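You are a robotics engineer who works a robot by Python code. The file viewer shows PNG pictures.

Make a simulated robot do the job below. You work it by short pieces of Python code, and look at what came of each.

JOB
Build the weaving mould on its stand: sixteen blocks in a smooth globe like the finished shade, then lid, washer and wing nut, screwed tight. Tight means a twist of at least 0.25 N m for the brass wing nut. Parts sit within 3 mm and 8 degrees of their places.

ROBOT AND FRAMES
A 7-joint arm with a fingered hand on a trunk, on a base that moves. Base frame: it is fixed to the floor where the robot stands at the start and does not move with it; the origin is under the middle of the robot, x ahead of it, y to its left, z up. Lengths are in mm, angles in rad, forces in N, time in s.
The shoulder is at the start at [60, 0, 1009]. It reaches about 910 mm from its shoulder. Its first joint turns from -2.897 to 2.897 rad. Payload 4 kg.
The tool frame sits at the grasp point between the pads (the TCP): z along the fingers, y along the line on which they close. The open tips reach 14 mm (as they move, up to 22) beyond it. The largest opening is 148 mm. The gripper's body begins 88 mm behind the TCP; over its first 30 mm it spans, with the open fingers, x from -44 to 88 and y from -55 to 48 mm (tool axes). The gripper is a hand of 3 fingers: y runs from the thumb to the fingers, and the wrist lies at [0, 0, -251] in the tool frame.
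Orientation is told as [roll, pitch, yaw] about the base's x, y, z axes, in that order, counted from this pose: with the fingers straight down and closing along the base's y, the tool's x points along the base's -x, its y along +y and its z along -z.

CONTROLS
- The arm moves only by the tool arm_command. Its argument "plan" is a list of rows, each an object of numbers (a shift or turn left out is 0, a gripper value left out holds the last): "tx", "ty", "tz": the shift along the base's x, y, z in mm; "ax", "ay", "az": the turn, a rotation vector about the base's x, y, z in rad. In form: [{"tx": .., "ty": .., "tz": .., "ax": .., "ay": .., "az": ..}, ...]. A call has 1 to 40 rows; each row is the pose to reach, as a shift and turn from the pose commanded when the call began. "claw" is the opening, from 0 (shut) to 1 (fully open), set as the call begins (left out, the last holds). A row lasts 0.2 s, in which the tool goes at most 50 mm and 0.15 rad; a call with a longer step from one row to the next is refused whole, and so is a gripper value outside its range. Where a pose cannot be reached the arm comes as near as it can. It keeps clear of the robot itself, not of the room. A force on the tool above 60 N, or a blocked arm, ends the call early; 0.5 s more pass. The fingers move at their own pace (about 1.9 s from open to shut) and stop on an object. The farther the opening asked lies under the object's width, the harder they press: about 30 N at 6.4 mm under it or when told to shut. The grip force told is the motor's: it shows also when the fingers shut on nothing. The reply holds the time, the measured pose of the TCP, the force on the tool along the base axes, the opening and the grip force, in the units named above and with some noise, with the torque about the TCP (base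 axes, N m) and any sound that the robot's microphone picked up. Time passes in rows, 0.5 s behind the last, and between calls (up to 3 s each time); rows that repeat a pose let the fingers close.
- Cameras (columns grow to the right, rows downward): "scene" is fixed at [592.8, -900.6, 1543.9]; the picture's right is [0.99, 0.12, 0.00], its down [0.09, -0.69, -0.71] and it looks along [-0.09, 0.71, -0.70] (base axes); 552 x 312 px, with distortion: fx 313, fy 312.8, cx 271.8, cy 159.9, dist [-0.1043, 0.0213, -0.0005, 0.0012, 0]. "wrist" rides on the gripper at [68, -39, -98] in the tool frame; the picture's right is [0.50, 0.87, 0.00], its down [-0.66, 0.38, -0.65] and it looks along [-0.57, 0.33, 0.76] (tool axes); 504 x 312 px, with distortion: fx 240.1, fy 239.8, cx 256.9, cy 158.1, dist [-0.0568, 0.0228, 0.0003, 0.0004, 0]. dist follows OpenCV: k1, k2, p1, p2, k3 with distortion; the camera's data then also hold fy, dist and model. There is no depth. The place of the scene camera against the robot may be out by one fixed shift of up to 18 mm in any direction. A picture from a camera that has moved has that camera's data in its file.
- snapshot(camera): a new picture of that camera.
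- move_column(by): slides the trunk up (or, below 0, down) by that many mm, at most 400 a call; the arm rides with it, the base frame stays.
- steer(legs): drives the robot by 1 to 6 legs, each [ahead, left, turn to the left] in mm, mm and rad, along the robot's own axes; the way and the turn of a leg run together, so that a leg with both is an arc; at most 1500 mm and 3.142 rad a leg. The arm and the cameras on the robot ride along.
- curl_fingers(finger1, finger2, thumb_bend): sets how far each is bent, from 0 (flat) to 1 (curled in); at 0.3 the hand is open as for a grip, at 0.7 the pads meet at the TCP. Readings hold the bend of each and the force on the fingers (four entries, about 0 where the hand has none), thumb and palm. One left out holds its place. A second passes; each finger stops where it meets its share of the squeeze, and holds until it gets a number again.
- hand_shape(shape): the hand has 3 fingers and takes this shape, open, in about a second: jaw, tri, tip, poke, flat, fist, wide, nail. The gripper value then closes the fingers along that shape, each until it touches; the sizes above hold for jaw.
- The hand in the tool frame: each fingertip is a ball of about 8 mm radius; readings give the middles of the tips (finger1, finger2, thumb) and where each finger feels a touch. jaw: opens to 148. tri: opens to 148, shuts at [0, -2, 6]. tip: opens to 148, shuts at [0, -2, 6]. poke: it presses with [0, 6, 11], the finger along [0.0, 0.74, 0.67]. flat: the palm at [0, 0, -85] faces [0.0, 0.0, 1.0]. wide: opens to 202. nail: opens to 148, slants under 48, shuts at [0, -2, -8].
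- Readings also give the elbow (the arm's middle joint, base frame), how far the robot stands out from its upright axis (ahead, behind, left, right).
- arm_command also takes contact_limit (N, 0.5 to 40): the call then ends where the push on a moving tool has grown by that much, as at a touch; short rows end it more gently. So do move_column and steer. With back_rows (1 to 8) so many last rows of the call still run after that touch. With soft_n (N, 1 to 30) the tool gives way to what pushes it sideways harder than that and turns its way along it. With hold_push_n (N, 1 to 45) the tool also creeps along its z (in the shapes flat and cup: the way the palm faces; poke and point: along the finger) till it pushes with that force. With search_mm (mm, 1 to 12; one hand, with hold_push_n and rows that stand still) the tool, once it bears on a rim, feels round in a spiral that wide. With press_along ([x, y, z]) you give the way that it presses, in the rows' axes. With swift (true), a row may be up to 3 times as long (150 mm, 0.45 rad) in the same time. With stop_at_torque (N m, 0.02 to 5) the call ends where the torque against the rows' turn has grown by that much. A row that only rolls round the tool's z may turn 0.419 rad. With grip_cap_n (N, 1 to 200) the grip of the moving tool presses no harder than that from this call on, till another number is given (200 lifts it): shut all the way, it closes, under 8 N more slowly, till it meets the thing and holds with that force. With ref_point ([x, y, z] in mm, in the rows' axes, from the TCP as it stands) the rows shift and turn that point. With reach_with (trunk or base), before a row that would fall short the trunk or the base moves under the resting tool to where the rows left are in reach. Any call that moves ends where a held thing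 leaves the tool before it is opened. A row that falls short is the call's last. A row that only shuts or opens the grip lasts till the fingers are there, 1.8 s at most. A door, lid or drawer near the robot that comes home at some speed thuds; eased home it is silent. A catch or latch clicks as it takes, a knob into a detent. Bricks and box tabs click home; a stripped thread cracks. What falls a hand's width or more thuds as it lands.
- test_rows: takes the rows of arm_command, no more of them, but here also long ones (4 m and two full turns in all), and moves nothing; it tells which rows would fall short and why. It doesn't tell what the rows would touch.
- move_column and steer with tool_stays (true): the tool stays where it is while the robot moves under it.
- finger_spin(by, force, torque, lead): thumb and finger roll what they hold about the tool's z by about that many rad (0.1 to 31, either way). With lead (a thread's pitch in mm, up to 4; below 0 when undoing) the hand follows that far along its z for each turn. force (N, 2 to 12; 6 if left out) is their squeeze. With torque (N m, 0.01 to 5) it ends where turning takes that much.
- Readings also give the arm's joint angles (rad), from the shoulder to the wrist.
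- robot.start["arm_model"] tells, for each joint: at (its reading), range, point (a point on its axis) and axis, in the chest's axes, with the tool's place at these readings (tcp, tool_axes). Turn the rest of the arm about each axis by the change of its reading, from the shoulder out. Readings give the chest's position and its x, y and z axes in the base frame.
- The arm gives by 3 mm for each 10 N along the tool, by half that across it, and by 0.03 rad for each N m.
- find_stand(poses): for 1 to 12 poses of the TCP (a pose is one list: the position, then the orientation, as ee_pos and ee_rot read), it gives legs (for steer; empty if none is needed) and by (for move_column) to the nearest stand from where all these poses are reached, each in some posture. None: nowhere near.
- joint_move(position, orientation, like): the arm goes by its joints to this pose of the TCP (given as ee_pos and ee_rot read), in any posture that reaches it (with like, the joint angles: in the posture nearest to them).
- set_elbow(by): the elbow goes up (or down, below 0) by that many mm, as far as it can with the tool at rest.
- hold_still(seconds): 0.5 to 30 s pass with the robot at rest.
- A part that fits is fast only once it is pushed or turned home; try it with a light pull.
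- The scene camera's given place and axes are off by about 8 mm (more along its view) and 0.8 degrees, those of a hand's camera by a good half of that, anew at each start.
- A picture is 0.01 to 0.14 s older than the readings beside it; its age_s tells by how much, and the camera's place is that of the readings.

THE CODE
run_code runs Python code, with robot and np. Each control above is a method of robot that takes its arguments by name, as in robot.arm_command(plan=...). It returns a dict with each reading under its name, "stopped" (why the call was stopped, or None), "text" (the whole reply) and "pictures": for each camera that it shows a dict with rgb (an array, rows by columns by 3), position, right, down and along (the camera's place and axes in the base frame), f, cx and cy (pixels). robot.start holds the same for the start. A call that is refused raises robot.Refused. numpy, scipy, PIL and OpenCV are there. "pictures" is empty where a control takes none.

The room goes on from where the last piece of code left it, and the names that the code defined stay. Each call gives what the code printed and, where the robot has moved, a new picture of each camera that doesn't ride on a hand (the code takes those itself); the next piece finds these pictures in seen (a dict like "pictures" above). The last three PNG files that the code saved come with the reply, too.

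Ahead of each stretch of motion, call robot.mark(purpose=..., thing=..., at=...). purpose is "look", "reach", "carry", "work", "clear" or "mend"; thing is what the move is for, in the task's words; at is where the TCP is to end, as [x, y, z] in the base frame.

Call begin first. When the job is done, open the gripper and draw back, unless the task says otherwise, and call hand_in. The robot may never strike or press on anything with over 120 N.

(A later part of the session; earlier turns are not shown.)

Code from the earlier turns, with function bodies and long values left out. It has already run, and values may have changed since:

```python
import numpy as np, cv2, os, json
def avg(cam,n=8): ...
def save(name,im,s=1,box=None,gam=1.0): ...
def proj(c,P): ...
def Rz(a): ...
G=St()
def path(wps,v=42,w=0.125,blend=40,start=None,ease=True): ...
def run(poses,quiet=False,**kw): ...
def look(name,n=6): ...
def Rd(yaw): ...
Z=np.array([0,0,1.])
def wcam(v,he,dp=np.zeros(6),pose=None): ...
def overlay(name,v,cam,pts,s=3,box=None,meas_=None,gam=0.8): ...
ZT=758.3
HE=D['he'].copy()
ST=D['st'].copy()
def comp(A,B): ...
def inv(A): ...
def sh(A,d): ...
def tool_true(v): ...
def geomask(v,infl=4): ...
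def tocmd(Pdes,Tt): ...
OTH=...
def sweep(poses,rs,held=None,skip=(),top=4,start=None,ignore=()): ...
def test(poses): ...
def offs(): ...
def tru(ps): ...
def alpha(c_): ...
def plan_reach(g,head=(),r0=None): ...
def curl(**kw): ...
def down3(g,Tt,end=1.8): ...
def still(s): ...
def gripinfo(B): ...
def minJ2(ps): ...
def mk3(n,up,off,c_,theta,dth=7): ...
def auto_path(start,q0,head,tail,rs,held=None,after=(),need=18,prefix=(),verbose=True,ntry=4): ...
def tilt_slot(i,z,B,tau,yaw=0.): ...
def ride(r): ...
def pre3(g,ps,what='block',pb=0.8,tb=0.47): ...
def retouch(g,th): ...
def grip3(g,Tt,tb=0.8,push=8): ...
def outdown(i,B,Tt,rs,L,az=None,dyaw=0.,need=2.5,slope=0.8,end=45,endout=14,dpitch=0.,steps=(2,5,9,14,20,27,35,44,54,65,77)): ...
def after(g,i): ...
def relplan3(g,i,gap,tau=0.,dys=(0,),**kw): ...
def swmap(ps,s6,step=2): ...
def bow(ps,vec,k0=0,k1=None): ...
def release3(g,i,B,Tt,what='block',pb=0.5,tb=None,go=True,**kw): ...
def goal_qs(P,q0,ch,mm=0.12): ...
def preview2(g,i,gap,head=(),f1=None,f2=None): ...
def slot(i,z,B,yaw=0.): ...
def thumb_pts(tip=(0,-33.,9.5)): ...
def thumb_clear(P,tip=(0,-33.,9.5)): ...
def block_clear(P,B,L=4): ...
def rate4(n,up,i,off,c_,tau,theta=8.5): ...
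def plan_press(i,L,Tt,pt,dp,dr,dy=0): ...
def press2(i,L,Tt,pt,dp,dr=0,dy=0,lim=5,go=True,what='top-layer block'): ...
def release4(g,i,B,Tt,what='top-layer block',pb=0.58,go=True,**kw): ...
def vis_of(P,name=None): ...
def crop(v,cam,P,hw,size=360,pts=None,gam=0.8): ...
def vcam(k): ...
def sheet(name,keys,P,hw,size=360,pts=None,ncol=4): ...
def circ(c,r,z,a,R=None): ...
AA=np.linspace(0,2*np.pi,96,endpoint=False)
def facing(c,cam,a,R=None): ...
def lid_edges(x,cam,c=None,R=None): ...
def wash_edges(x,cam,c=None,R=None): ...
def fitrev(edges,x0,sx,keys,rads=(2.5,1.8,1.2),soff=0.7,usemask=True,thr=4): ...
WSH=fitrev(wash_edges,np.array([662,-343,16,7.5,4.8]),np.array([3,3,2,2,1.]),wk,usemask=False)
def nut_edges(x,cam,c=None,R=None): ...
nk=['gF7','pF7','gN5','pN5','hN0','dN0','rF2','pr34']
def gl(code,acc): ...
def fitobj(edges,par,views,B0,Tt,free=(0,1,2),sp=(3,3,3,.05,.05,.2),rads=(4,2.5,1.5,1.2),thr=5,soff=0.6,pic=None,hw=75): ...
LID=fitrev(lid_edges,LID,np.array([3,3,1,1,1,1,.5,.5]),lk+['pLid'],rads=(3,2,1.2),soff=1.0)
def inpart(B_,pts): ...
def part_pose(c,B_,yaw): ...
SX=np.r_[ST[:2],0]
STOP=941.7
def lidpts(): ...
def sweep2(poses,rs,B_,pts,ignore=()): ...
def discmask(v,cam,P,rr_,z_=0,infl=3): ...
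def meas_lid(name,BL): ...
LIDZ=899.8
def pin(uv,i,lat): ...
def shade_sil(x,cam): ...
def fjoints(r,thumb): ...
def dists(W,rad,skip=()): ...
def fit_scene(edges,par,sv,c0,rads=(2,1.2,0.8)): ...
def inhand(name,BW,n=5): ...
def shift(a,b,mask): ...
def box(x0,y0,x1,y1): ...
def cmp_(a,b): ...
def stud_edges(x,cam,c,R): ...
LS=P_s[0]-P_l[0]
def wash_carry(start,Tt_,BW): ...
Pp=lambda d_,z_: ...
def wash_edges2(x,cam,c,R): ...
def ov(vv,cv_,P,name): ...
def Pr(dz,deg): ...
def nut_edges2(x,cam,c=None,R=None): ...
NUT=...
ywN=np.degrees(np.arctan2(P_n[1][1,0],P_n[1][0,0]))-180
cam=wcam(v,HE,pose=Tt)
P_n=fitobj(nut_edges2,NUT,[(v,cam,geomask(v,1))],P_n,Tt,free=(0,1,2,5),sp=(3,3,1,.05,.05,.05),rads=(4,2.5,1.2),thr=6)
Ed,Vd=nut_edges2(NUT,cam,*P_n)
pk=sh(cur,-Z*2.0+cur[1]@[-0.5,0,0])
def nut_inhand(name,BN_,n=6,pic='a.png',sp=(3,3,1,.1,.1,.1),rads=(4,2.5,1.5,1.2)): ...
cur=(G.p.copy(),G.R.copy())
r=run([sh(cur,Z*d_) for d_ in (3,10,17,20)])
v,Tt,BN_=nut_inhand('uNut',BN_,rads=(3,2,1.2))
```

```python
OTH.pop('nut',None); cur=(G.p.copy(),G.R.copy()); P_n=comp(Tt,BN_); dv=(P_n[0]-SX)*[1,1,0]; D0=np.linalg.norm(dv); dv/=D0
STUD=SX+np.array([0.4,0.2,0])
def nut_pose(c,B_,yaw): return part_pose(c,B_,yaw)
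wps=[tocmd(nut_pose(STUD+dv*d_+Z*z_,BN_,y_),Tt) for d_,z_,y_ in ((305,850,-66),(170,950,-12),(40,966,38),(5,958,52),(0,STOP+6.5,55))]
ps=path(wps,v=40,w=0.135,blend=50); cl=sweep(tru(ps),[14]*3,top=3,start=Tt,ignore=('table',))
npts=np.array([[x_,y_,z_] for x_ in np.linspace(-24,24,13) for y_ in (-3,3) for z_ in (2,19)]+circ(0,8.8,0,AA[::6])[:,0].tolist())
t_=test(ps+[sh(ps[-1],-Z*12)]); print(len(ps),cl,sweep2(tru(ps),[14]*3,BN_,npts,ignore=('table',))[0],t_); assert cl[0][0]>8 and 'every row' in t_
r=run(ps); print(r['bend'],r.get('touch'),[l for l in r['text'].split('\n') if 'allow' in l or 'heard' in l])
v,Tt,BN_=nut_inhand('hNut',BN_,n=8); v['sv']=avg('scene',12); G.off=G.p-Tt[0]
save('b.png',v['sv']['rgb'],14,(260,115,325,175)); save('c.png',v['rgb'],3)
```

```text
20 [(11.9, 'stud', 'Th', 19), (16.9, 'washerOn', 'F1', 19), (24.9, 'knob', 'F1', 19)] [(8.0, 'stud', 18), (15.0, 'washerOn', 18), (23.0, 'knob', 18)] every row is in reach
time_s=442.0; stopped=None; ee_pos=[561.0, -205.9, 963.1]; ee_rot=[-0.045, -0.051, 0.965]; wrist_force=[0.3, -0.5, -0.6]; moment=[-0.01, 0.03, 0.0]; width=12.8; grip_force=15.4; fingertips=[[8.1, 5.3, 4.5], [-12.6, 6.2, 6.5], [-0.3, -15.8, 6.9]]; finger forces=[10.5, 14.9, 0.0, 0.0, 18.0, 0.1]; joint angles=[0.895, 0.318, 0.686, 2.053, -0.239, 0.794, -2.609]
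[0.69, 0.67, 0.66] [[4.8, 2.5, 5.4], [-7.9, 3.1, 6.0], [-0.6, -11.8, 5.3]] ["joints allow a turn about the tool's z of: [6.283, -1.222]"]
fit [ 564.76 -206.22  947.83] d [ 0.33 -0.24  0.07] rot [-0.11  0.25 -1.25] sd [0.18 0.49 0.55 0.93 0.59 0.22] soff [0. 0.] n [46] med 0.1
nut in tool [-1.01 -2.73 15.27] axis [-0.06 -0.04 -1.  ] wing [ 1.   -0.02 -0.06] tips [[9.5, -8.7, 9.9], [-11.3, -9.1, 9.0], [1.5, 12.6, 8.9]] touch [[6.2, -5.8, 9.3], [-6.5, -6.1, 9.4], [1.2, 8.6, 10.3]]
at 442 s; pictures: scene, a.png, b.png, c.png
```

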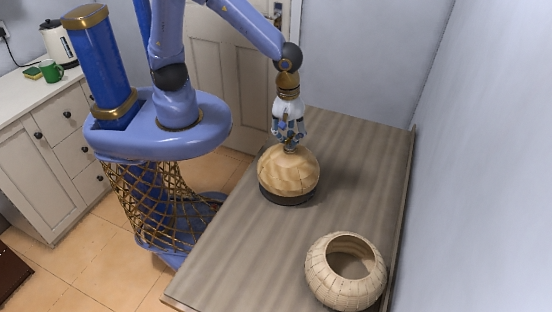

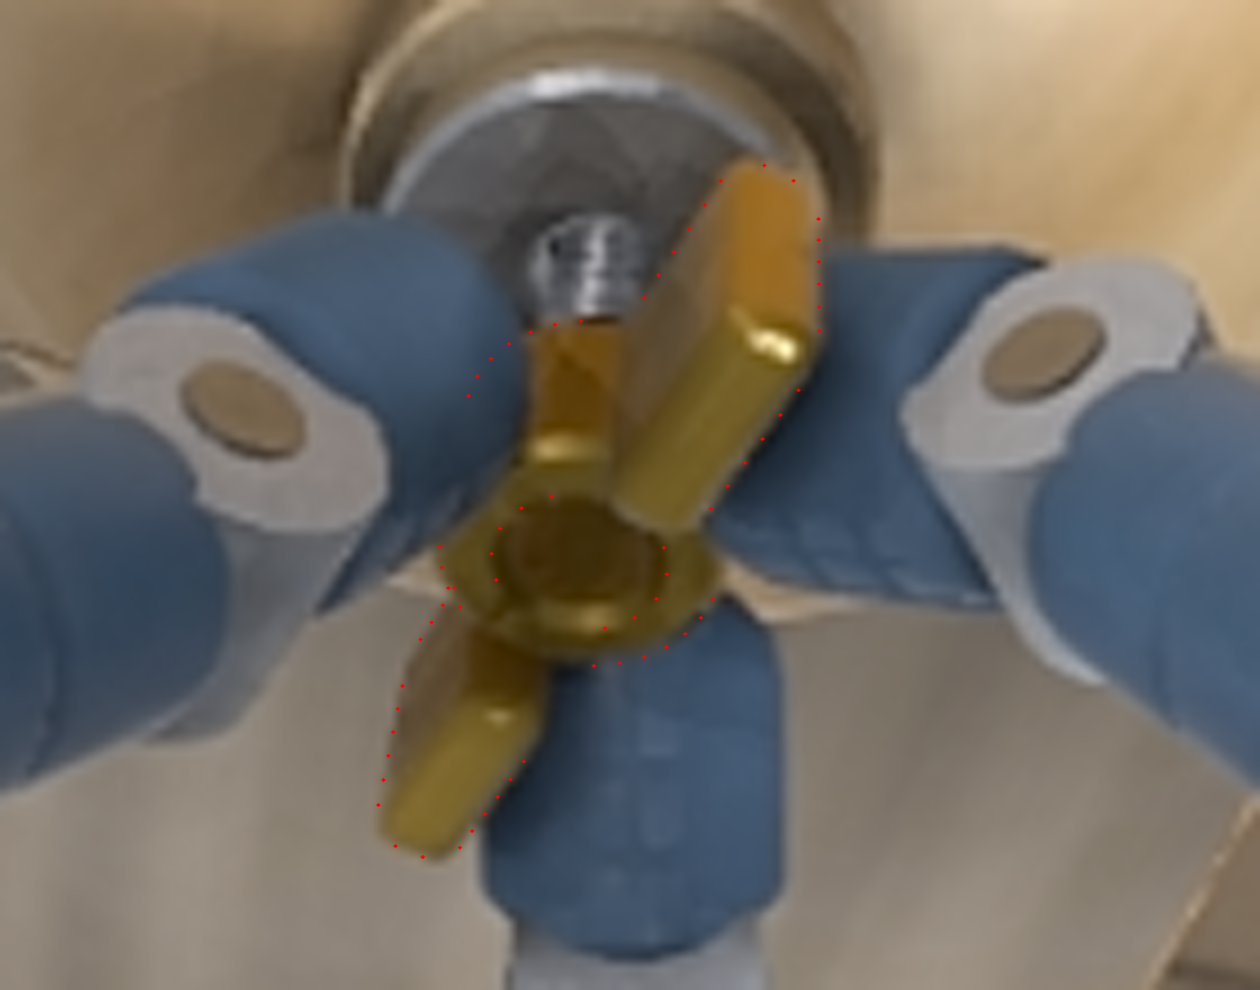

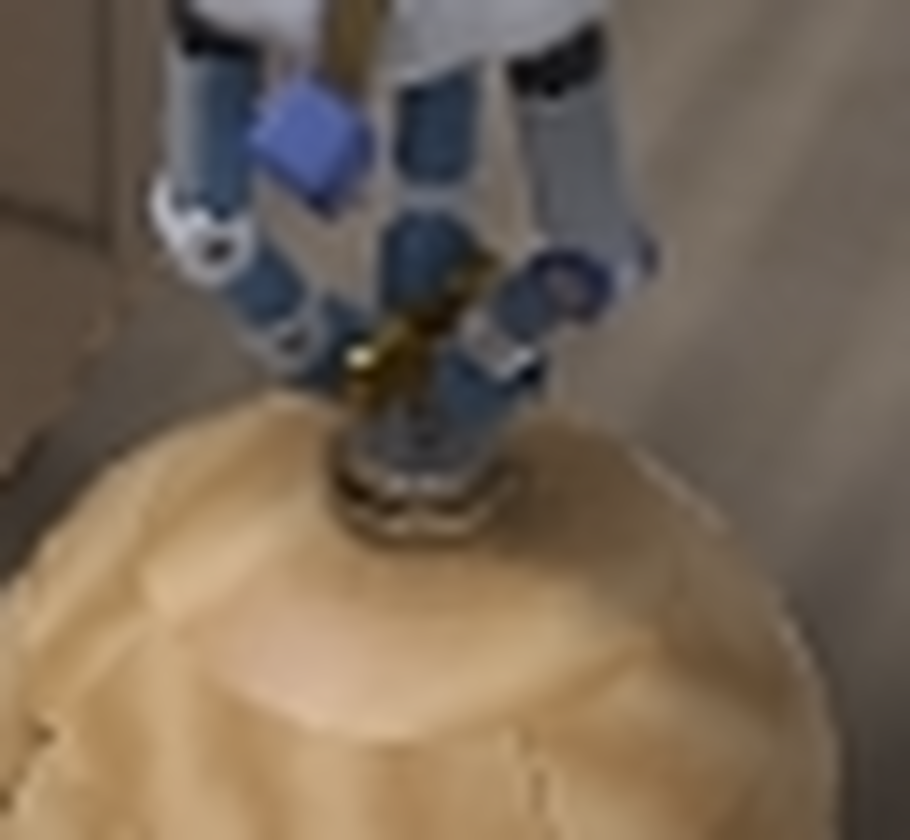

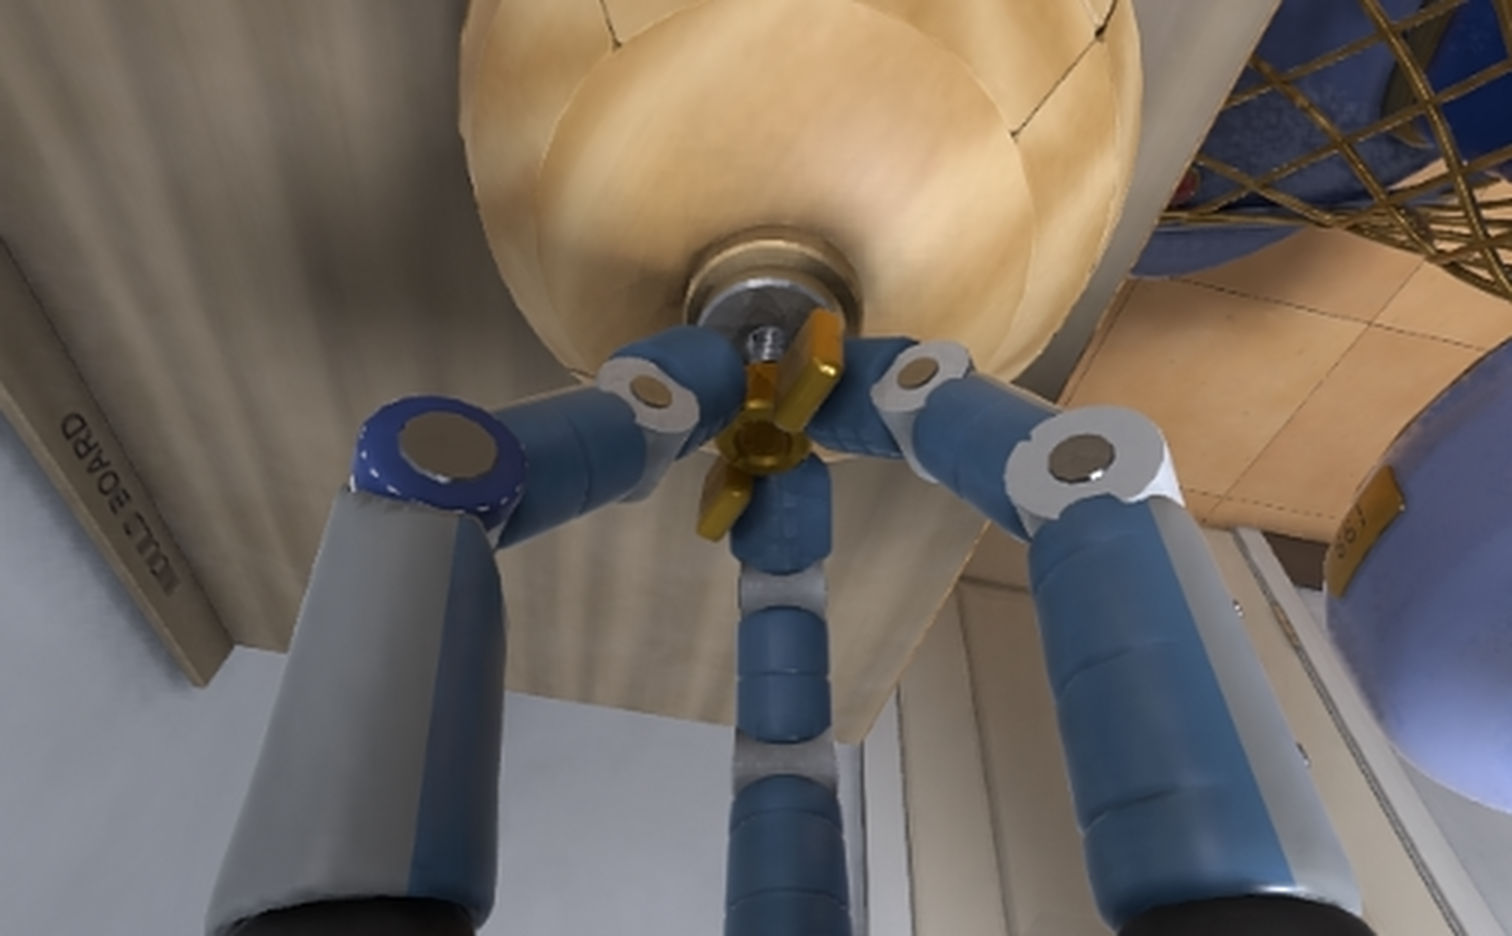

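```python
v=look('hNut2',10); Tt=tool_true(v); cam=wcam(v,HE,pose=Tt)
print(G.r['text'])
save('a.png',v['rgb'],2)
Pn=comp(Tt,BN_); print('nut by readings',Pn[0].round(2),Pn[1][:,2].round(3))
mk=geomask(v,2)
def hullmask(cam,pts,shape,grow=2):
    m=np.zeros(shape,np.uint8); cv2.fillConvexPoly(m,cv2.convexHull(np.round(proj(cam,pts)).astype(np.int32)),1); return cv2.dilate(m,np.ones((2*grow+1,)*2,np.uint8))>0
Ed,Vd=nut_edges2(NUT,cam,*Pn); mn=hullmask(cam,Ed[:,0],mk.shape,3)
P_l=fitobj(lid_edges,LID,[(v,cam,mk|mn)],(SX+Z*LIDZ,np.eye(3)),Tt,sp=(3,3,2,.01,.01,.01))
print('stud from lid',(P_l[0]+LS).round(2),' nut-stud',(Pn[0]-P_l[0]-LS).round(2))
El,Vl=lid_edges(LID,cam,*P_l)
overlay('b.png',v,cam,np.r_[El[Vl,0],Ed[Vd,0]],5,(130,40,400,280))
save('c.png',v['rgb'],8,(190,85,340,225),0.8)
```

```text
time_s: 442.0
ee_pos: [561.0, -205.9, 963.1]
ee_rot: [-0.045, -0.051, 0.965]
wrist_force: [0.3, -0.5, -0.6]
moment: [-0.01, 0.03, 0.0]
width: 12.8
grip_force: 15.4
shape: jaw
bend: [0.69, 0.67, 0.66]
finger forces: [10.5, 14.9, 0.0, 0.0, 18.0, 0.1]
fingertips: [[8.1, 5.3, 4.5], [-12.6, 6.2, 6.5], [-0.3, -15.8, 6.9]]
touch: [[4.8, 2.5, 5.4], [-7.9, 3.1, 6.0], [-0.6, -11.8, 5.3]]
joint angles: [0.895, 0.318, 0.686, 2.053, -0.239, 0.794, -2.609]
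elbow: [277.9, -186.1, 1401.4]
joints allow a turn about the tool's z of: [6.283, -1.222]
trunk travel left (down, up): [-523.0, 67.0]
robot x, y, heading: [118.2, -93.7, 0.002]
stands out: [496.0, 350.0, 321.0, 321.0]
chest position: [118.9, -97.5, 1086.7]
chest axes: [[1.0, 0.0011, -0.0001], [-0.0011, 1.0, 0.0], [0.0001, 0.0, 1.0]]
nut by readings [ 564.76 -206.22  947.83] [0.   0.01 1.  ]
fit [ 565.17 -207.95  898.35] d [ 0.38  0.61 -1.45] rot [ 0. -0.  0.] sd [0.06 0.09 0.22 0.   0.   0.  ] soff [0. 0.] n [89] med 0.17
stud from lid [ 565.58 -208.03  898.35]  nut-stud [-0.82  1.81 49.48]
at 442 s; pictures: a.png, b.png, c.png
```

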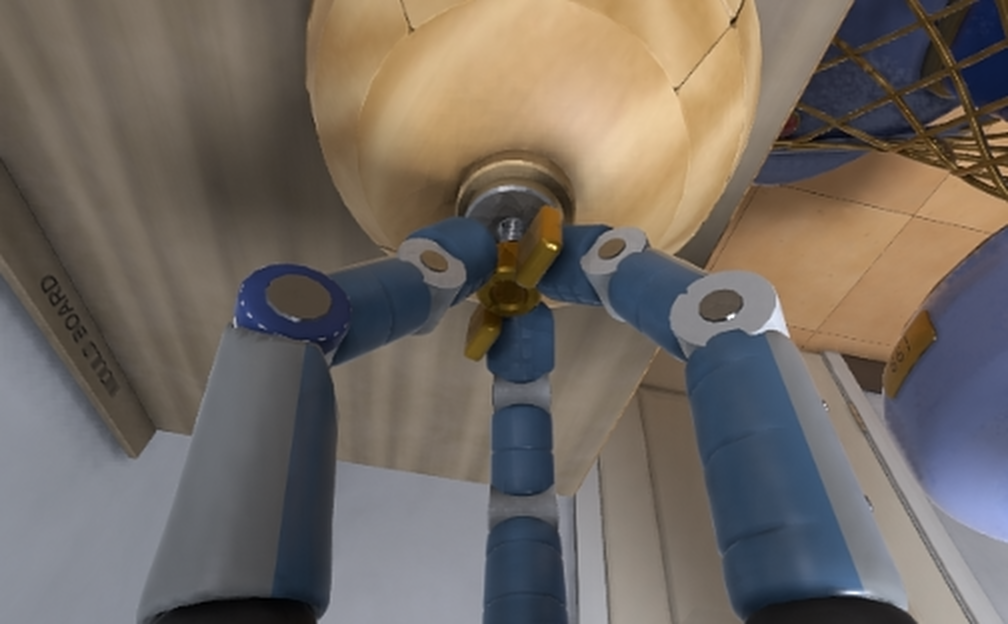

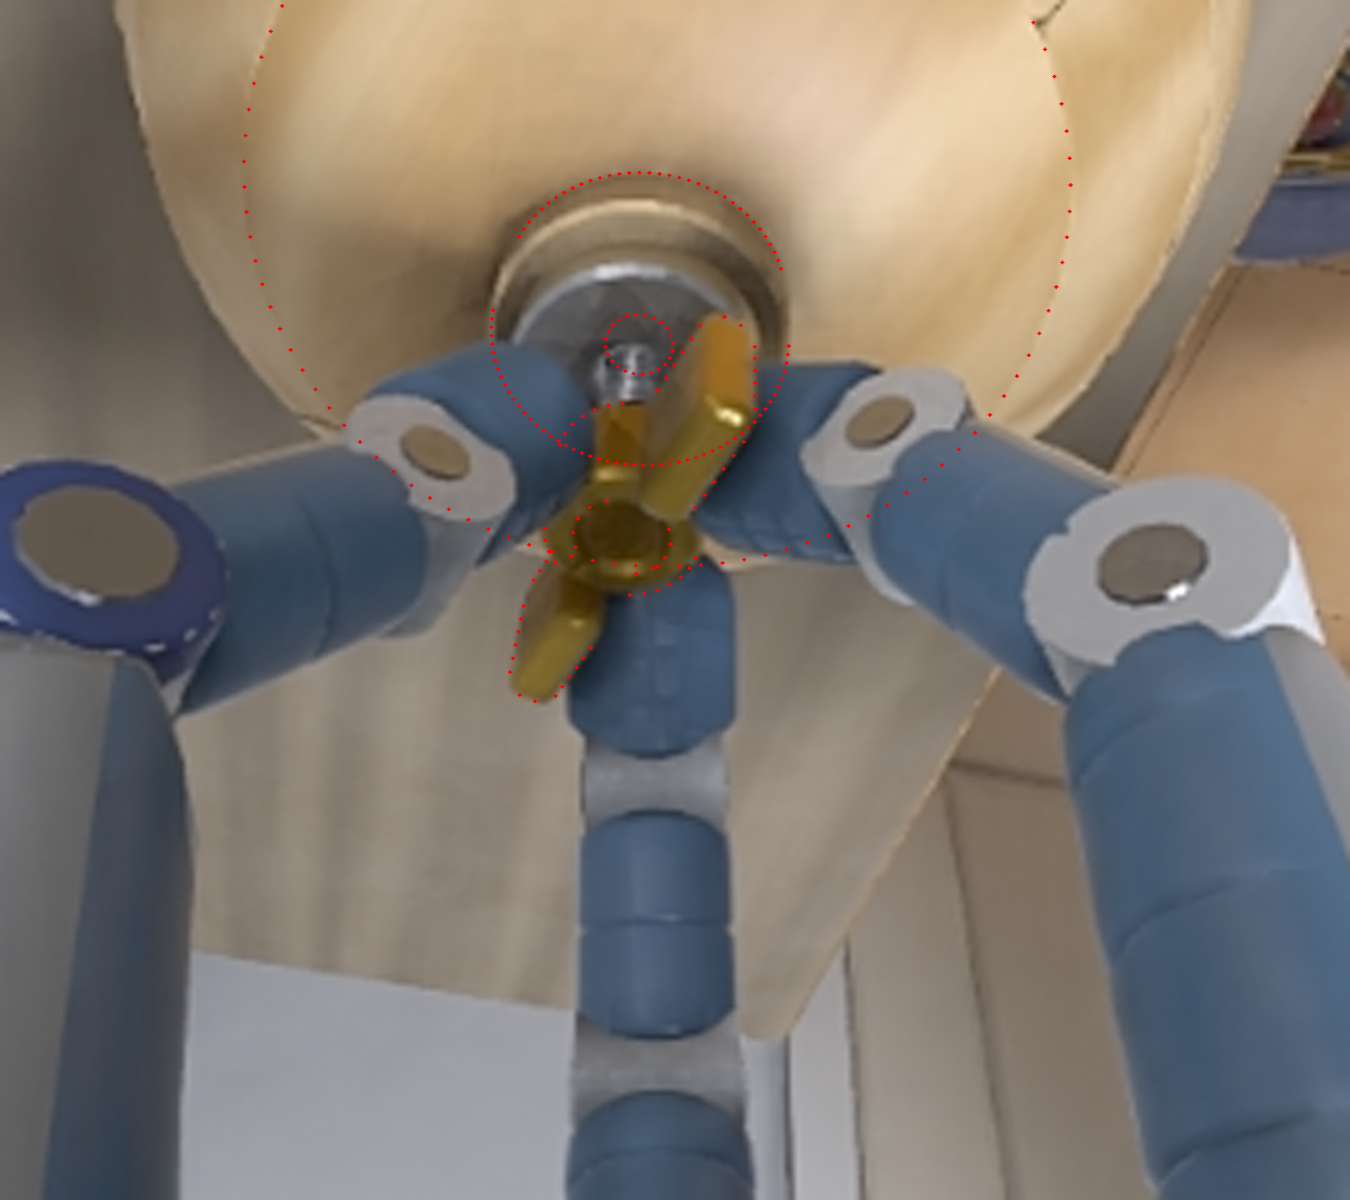

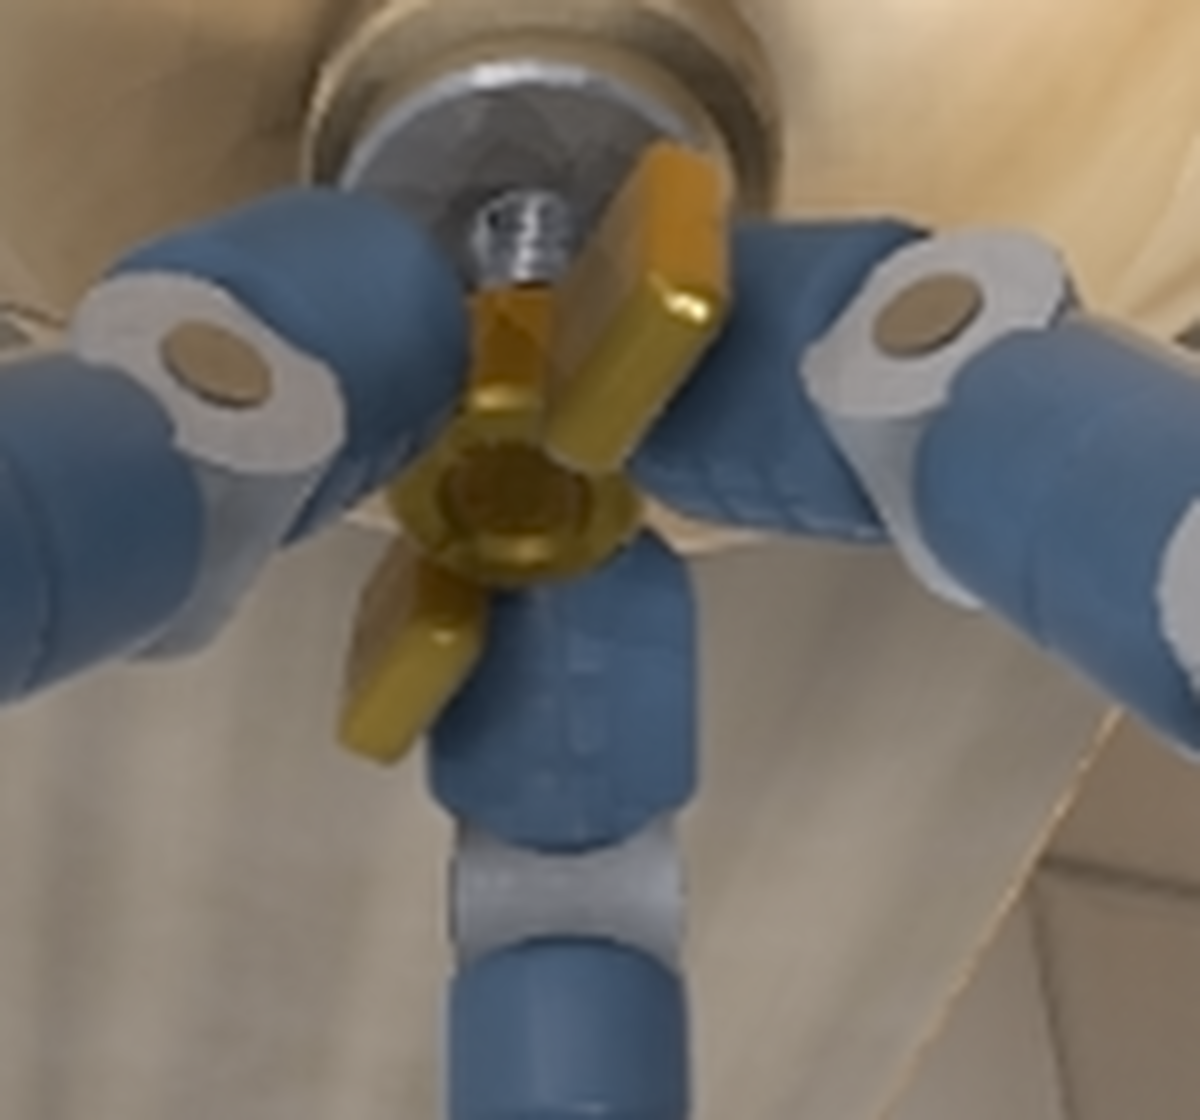

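```python
c0=P_l[0]+LS
P_w=fitobj(wash_edges,WSH,[(v,cam,geomask(v,0)|mn)],(np.r_[c0[:2],c0[2]+25.4],np.eye(3)),Tt,sp=(2,2,.3,.01,.01,.01),rads=(2.5,1.5,1.2))
zw=c0[2]+25.4
pts=np.r_[circ(np.r_[c0[:2],zw+8.1],4,0,AA[::4])[:,0],circ(np.r_[c0[:2],zw+16.3],4,0,AA[::4])[:,0],circ(np.r_[c0[:2],zw+8.1],15.8,0,AA[::2])[:,0],circ(np.r_[c0[:2],zw],15.8,0,AA[::2])[:,0]]
pn=np.r_[circ(Pn[0],8.7,0,AA[::3],Pn[1])[:,0],circ(Pn[0],8.7,14,AA[::3],Pn[1])[:,0]]
overlay('a.png',v,cam,pts,14,(215,75,300,170),meas_=proj(cam,pn))
save('b.png',v['rgb'],14,(215,75,300,170),0.6)
```

```text
fit [ 565.51 -207.56  923.77] d [-0.07  0.48  0.03] rot [-0. -0. -0.] sd [0.14 0.17 0.29 0.   0.   0.  ] soff [0. 0.] n [21] med 0.09
at 442 s; pictures: a.png, b.png
```

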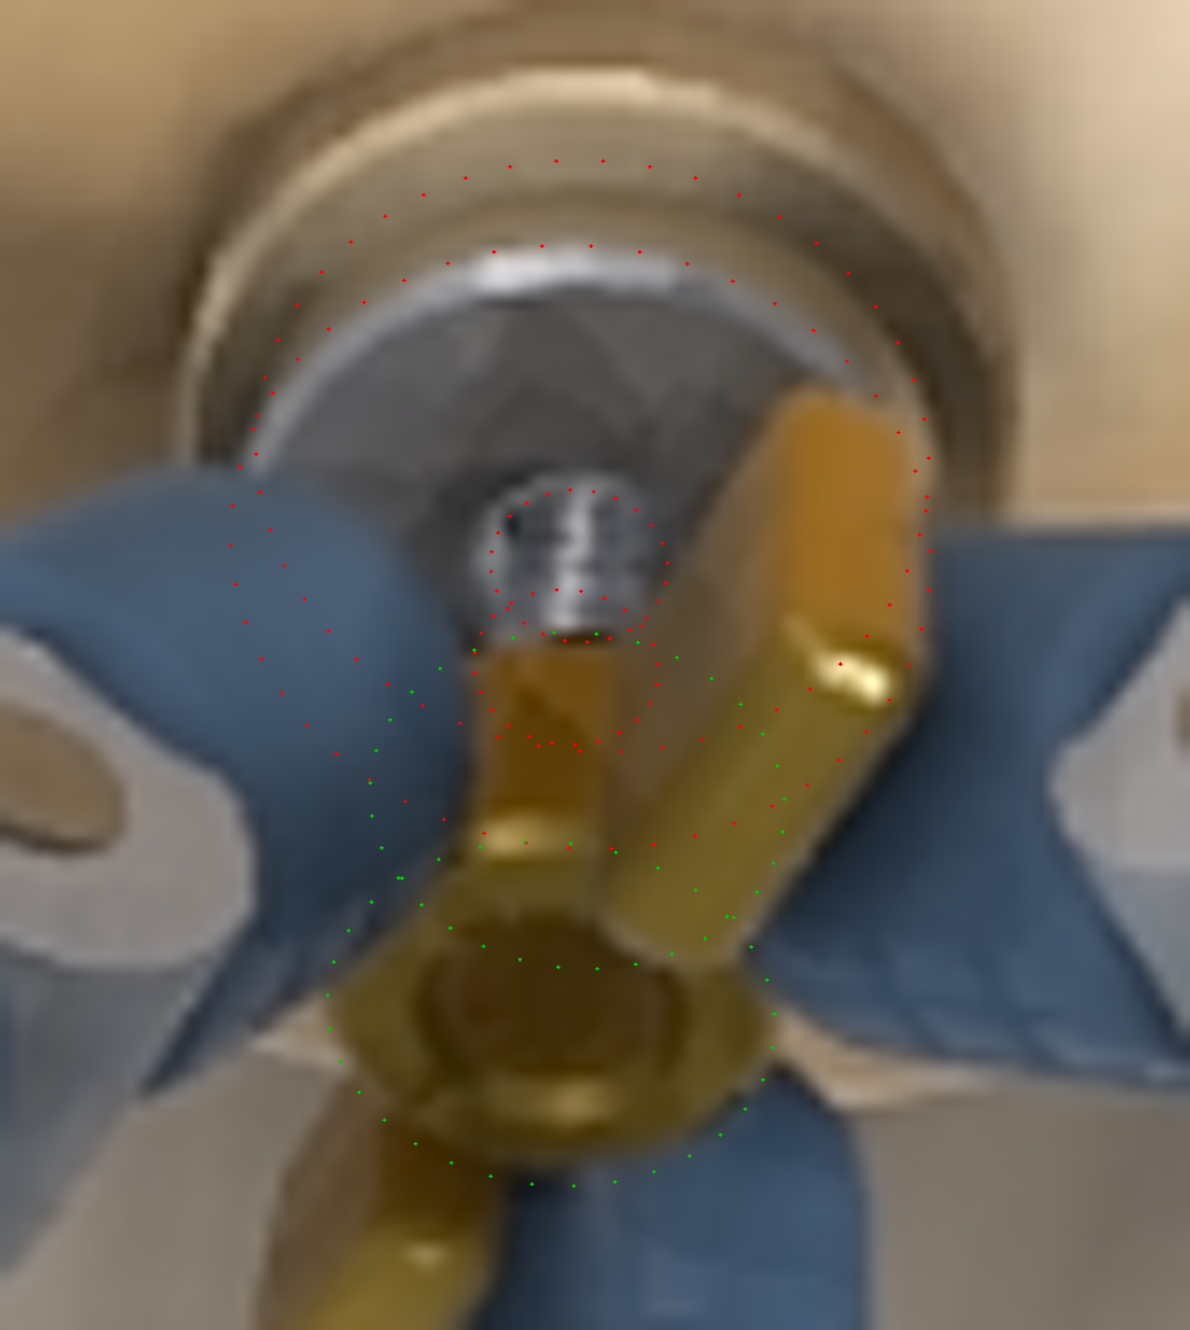

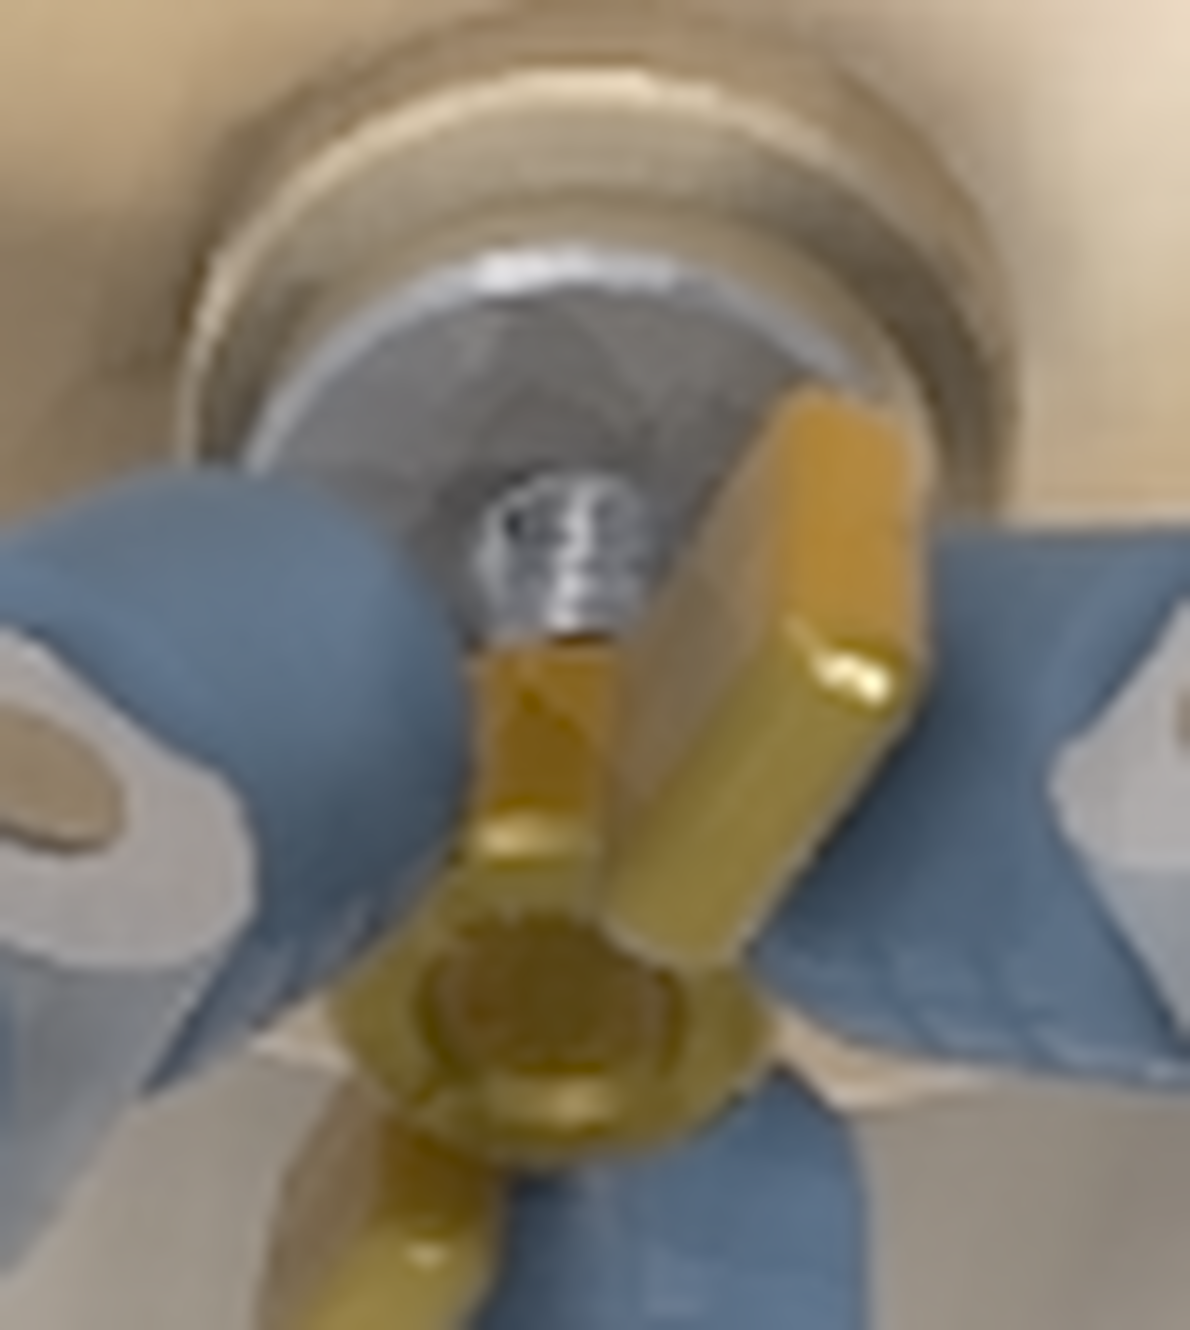

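```python
def nut_vs_stud(name,BN_,refit=False,pic=True):
    v=look(name,8); Tt=tool_true(v); cam=wcam(v,HE,pose=Tt); Pn=comp(Tt,BN_)
    if refit:
        Pn=fitobj(nut_edges2,NUT,[(v,cam,geomask(v,-1.5))],Pn,Tt,free=(0,1,2,3,4,5),sp=(2,2,1,.05,.05,.1),rads=(3,2,1.5,1.2))
    Ed,Vd=nut_edges2(NUT,cam,*Pn); mn=hullmask(cam,Ed[:,0],v['rgb'].shape[:2],3)
    P_l=fitobj(lid_edges,LID,[(v,cam,geomask(v,2)|mn)],(SX+Z*LIDZ,np.eye(3)),Tt,sp=(3,3,2,.01,.01,.01))
    c0=P_l[0]+LS2; d=Pn[0]-c0-Z*41.9
    print('tool',Tt[0].round(2),'cmd-true',(G.p-Tt[0]).round(2),'stud top',(c0+Z*41.9).round(2),'nut-stud top',d.round(2),'axis',Pn[1][:,2].round(3))
    if pic:
        pts=np.r_[circ(c0,4,33.5,AA[::4])[:,0],circ(c0,15.8,33.5,AA[::2])[:,0],circ(c0,19.5,25.4,AA[::2])[:,0]]
        overlay('a.png',v,cam,pts,9,(195,70,320,190),meas_=proj(cam,Ed[Vd,0]),gam=0.7)
    return v,Tt,Pn,c0,d
LS2=np.array([0.25,0.2,0])
d=np.array([0.6,-1.3,0])
robot.mark(purpose='carry',thing='wing nut onto the stud',at=(G.p+d-Z*8).round(1).tolist())
ps=[(G.p+d*f-Z*z_,G.R) for f,z_ in [(0.5,1.5),(0.9,3.5),(1,5),(1,5.5)]]
r=run(ps,contact_limit=3)
v,Tt,Pn,c0,d=nut_vs_stud('hNut3',BN_)
```

```text
time_s=443.3; stopped=None; ee_pos=[562.6, -209.9, 956.8]; ee_rot=[-0.046, -0.05, 0.961]; wrist_force=[0.6, -0.4, -0.3]; moment=[0.03, 0.05, 0.0]; width=13.5; grip_force=14.9; fingertips=[[10.4, 6.1, 5.9], [-12.6, 6.2, 6.5], [-0.3, -15.8, 6.9]]; finger forces=[9.9, 14.9, 0.0, 0.0, 18.5, 0.1]; joint angles=[0.89, 0.333, 0.677, 2.053, -0.253, 0.782, -2.602]
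fit [ 565.56 -208.82  898.83] d [ 0.78 -0.26 -0.97] rot [ 0. -0.  0.] sd [0.07 0.08 0.23 0.   0.   0.  ] soff [0. 0.] n [86] med 0.21
tool [ 562.09 -209.47  957.7 ] cmd-true [ 0.17 -0.88  0.24] stud top [ 565.81 -208.62  940.73] nut-stud top [ 0.08 -1.37  1.9 ] axis [0.   0.01 1.  ]
at 443 s; pictures: scene, a.png
```

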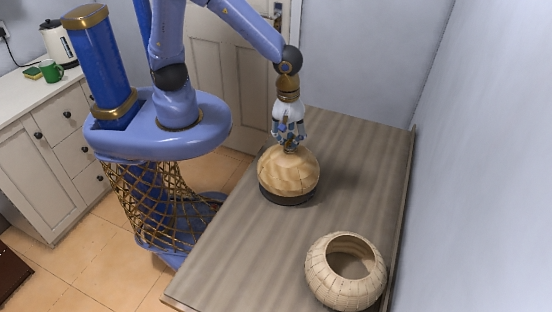

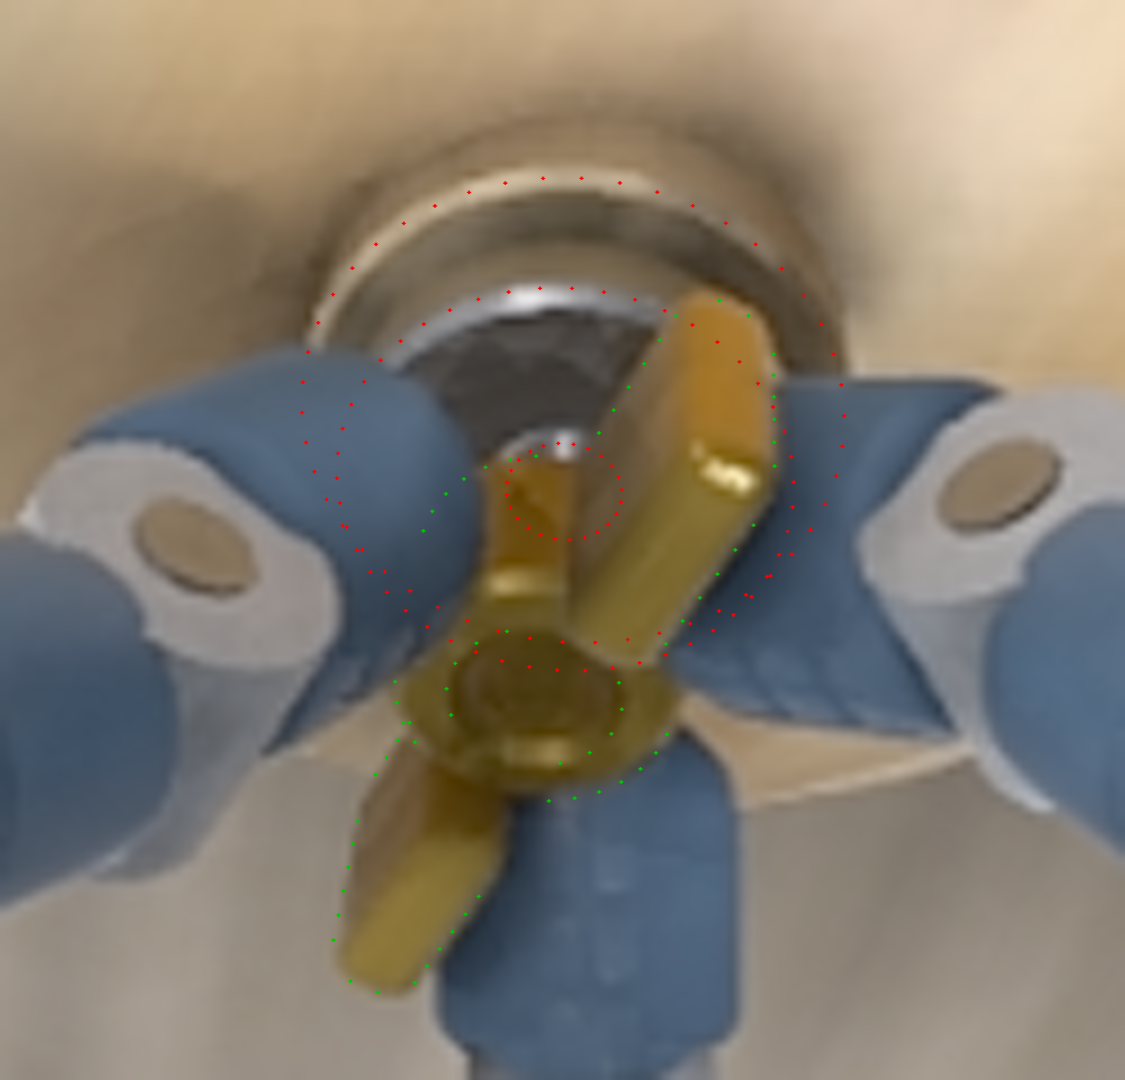

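```python
d=np.array([0,1.1,0])
ps=[(G.p+d*f-Z*z_,G.R) for f,z_ in [(0.7,0.7),(1,1.5),(1,2.2),(1,2.9),(1,3.6),(1,4.3),(1,5.0),(1,5.6)]]
pc=[p[0] for p in ps]
r=run(ps,contact_limit=2.5); print(r['text'][:200])
v,Tt,Pn,c0,d=nut_vs_stud('hNut4',BN_,refit=True)
```

```text
time_s=444.9; stopped=stopped in row 6: the force on the tool changed by as much as was asked; the commanded pose now lies on the row's line, as far along as the tool got; ee_pos=[561.5, -208.9, 955.1]; ee_rot=[-0.044, -0.049, 0.964]; wrist_force=[-2.1, -0.1, -0.9]; moment=[-0.02, 0.03, 0.01]; width=12.6; grip_force=14.9; fingertips=[[10.4, 6.1, 5.9], [-12.6, 6.2, 6.5], [-0.4, -16.6, 5.6]]; finger forces=[9.5, 14.8, 0.0, 0.0, 18.2, 0.1]; joint angles=[0.883, 0.337, 0.674, 2.056, -0.258, 0.775, -2.594]
time_s: 444.9
ee_pos: [561.5, -208.9, 955.1]
ee_rot: [-0.044, -0.049, 0.964]
wrist_force: [-2.1, -0.1, -0.9]
moment: [-0.02, 0.03, 0.01]
width: 12.6
grip_force: 14.9
shape: jaw
bend: [0.68, 0.67, 0.65
fit [ 565.31 -209.38  940.35] d [-0.17 -0.72  0.2 ] rot [ 0.09 -0.36  0.89] sd [0.17 0.47 0.54 0.9  0.61 0.23] soff [0. 0.] n [44] med 0.08
fit [ 565.03 -209.11  898.91] d [ 0.24 -0.54 -0.89] rot [ 0. -0.  0.] sd [0.07 0.08 0.21 0.   0.   0.  ] soff [0. 0.] n [77] med 0.21
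tool [ 561.69 -208.15  955.22] cmd-true [-0.19 -0.75 -0.12] stud top [ 565.28 -208.91  940.81] nut-stud top [ 0.03 -0.47 -0.46] axis [-0.  0.  1.]
at 445 s; pictures: scene, a.png
```

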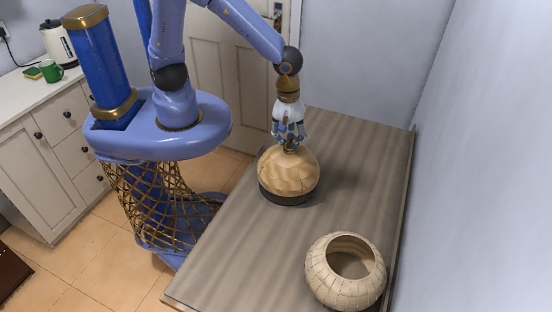

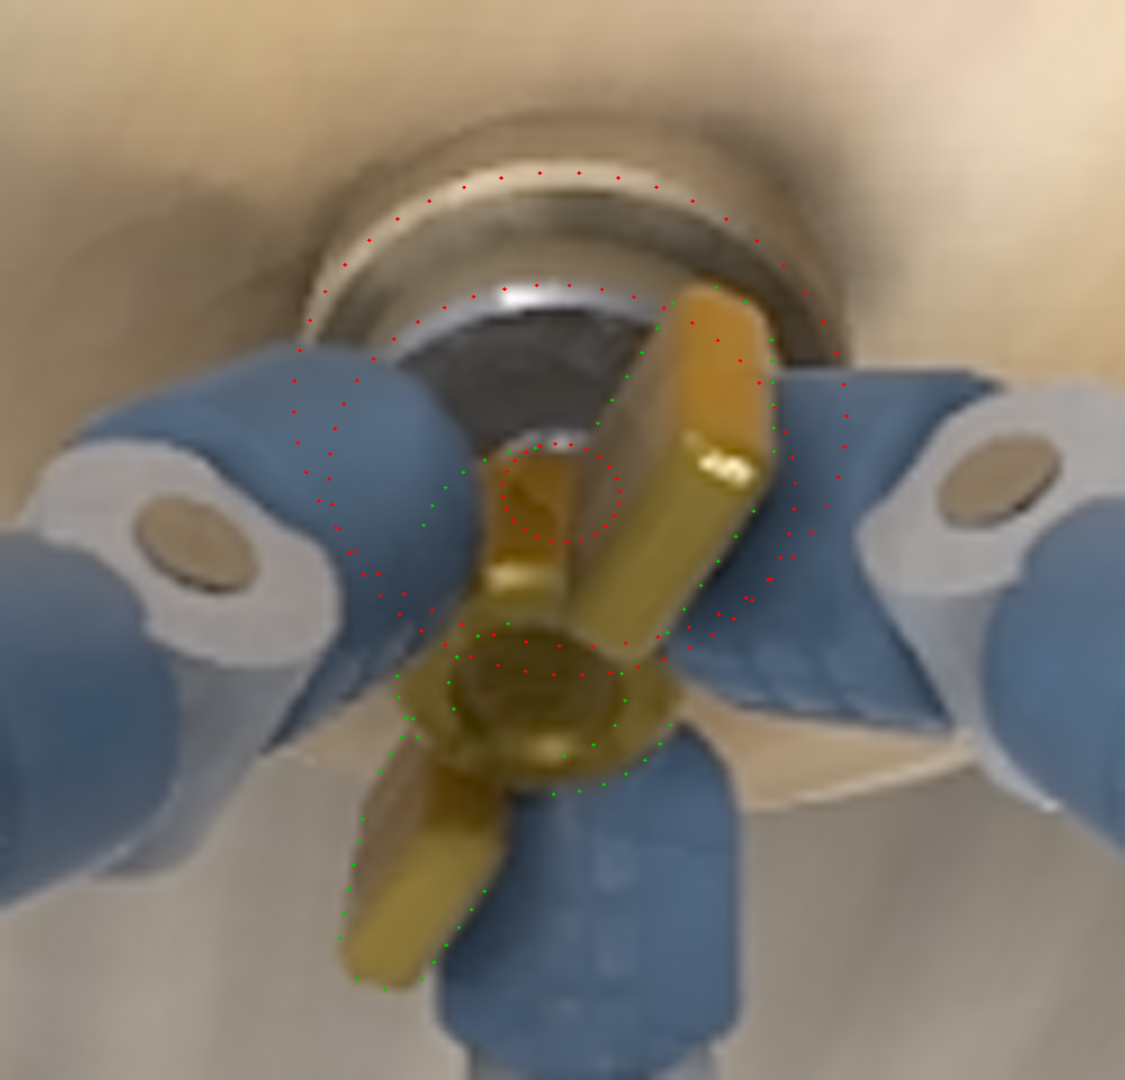

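```python
robot.mark(purpose='work',thing='wing nut: start it on the thread',at=(Tt[0]-Z*2).round(1).tolist())
G.p=G.p.copy()
r=run([(G.p+np.array([-0.3,0,0]),G.R)]*5,hold_push_n=4,press_along=[0,0,-1]); print(r['text'][:900])
v,Tt,Pn,c0,d=nut_vs_stud('hNut5',BN_,refit=True)
```

```text
time_s=446.4; stopped=None; ee_pos=[561.6, -208.4, 951.9]; ee_rot=[-0.044, -0.049, 0.962]; wrist_force=[-2.5, -2.7, 4.0]; moment=[-0.01, -0.01, -0.02]; width=13.3; grip_force=14.6; fingertips=[[10.4, 6.1, 5.9], [-12.6, 6.2, 6.5], [-0.4, -16.6, 5.6]]; finger forces=[10.3, 15.4, 0.1, 0.0, 19.5, 0.0]; joint angles=[0.88, 0.342, 0.672, 2.059, -0.264, 0.768, -2.588]
time_s: 446.4
ee_pos: [561.6, -208.4, 951.9]
ee_rot: [-0.044, -0.049, 0.962]
wrist_force: [-2.5, -2.7, 4.0]
mean force: [-1.78, -1.31, 3.08]
moment: [-0.01, -0.01, -0.02]
width: 13.3
grip_force: 14.6
shape: jaw
bend: [0.68, 0.67, 0.65]
finger forces: [10.3, 15.4, 0.1, 0.0, 19.5, 0.0]
fingertips: [[10.4, 6.1, 5.9], [-12.6, 6.2, 6.5], [-0.4, -16.6, 5.6]]
touch: [[6.5, 1.6, 6.0], [-8.4, 2.5, 6.3], [0.4, -10.9, 6.0]]
joint angles: [0.88, 0.342, 0.672, 2.059, -0.264, 0.768, -2.588]
elbow: [284.1, -190.2, 1394.3]
joints allow a turn about the tool's z of: [6.283, -1.222]
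trunk travel left (down, up): [-523.0, 67.0]
robot x, y, heading: [118.2, -93.7, 0.002]
stands out: [497.0, 350.0, 321.0, 321.0]
chest position: [118.3, -97.6, 1086.7]
chest axes: [[1.0, 0.0011, 0.0004], [-0.0011, 1.0, 0.0001], [-0.0004, -0.0001, 1.0]]
fit [ 565.25 -209.05  937.14] d [-0.45 -0.72  0.4 ] rot [0.28 0.24 1.03] sd [0.16 0.48 0.55 0.96 0.59 0.22] soff [0. 0.] n [44] med 0.1
fit [ 565.87 -208.79  898.34] d [ 1.08 -0.23 -1.46] rot [ 0.  0. -0.] sd [0.06 0.08 0.18 0.   0.   0.  ] soff [0. 0.] n [81] med 0.14
tool [ 561.92 -207.81  951.8 ] cmd-true [-0.72 -1.09  3.3 ] stud top [ 566.12 -208.59  940.24] nut-stud top [-0.87 -0.46 -3.11] axis [0.01 0.   1.  ]
at 446 s; pictures: scene, a.png
```

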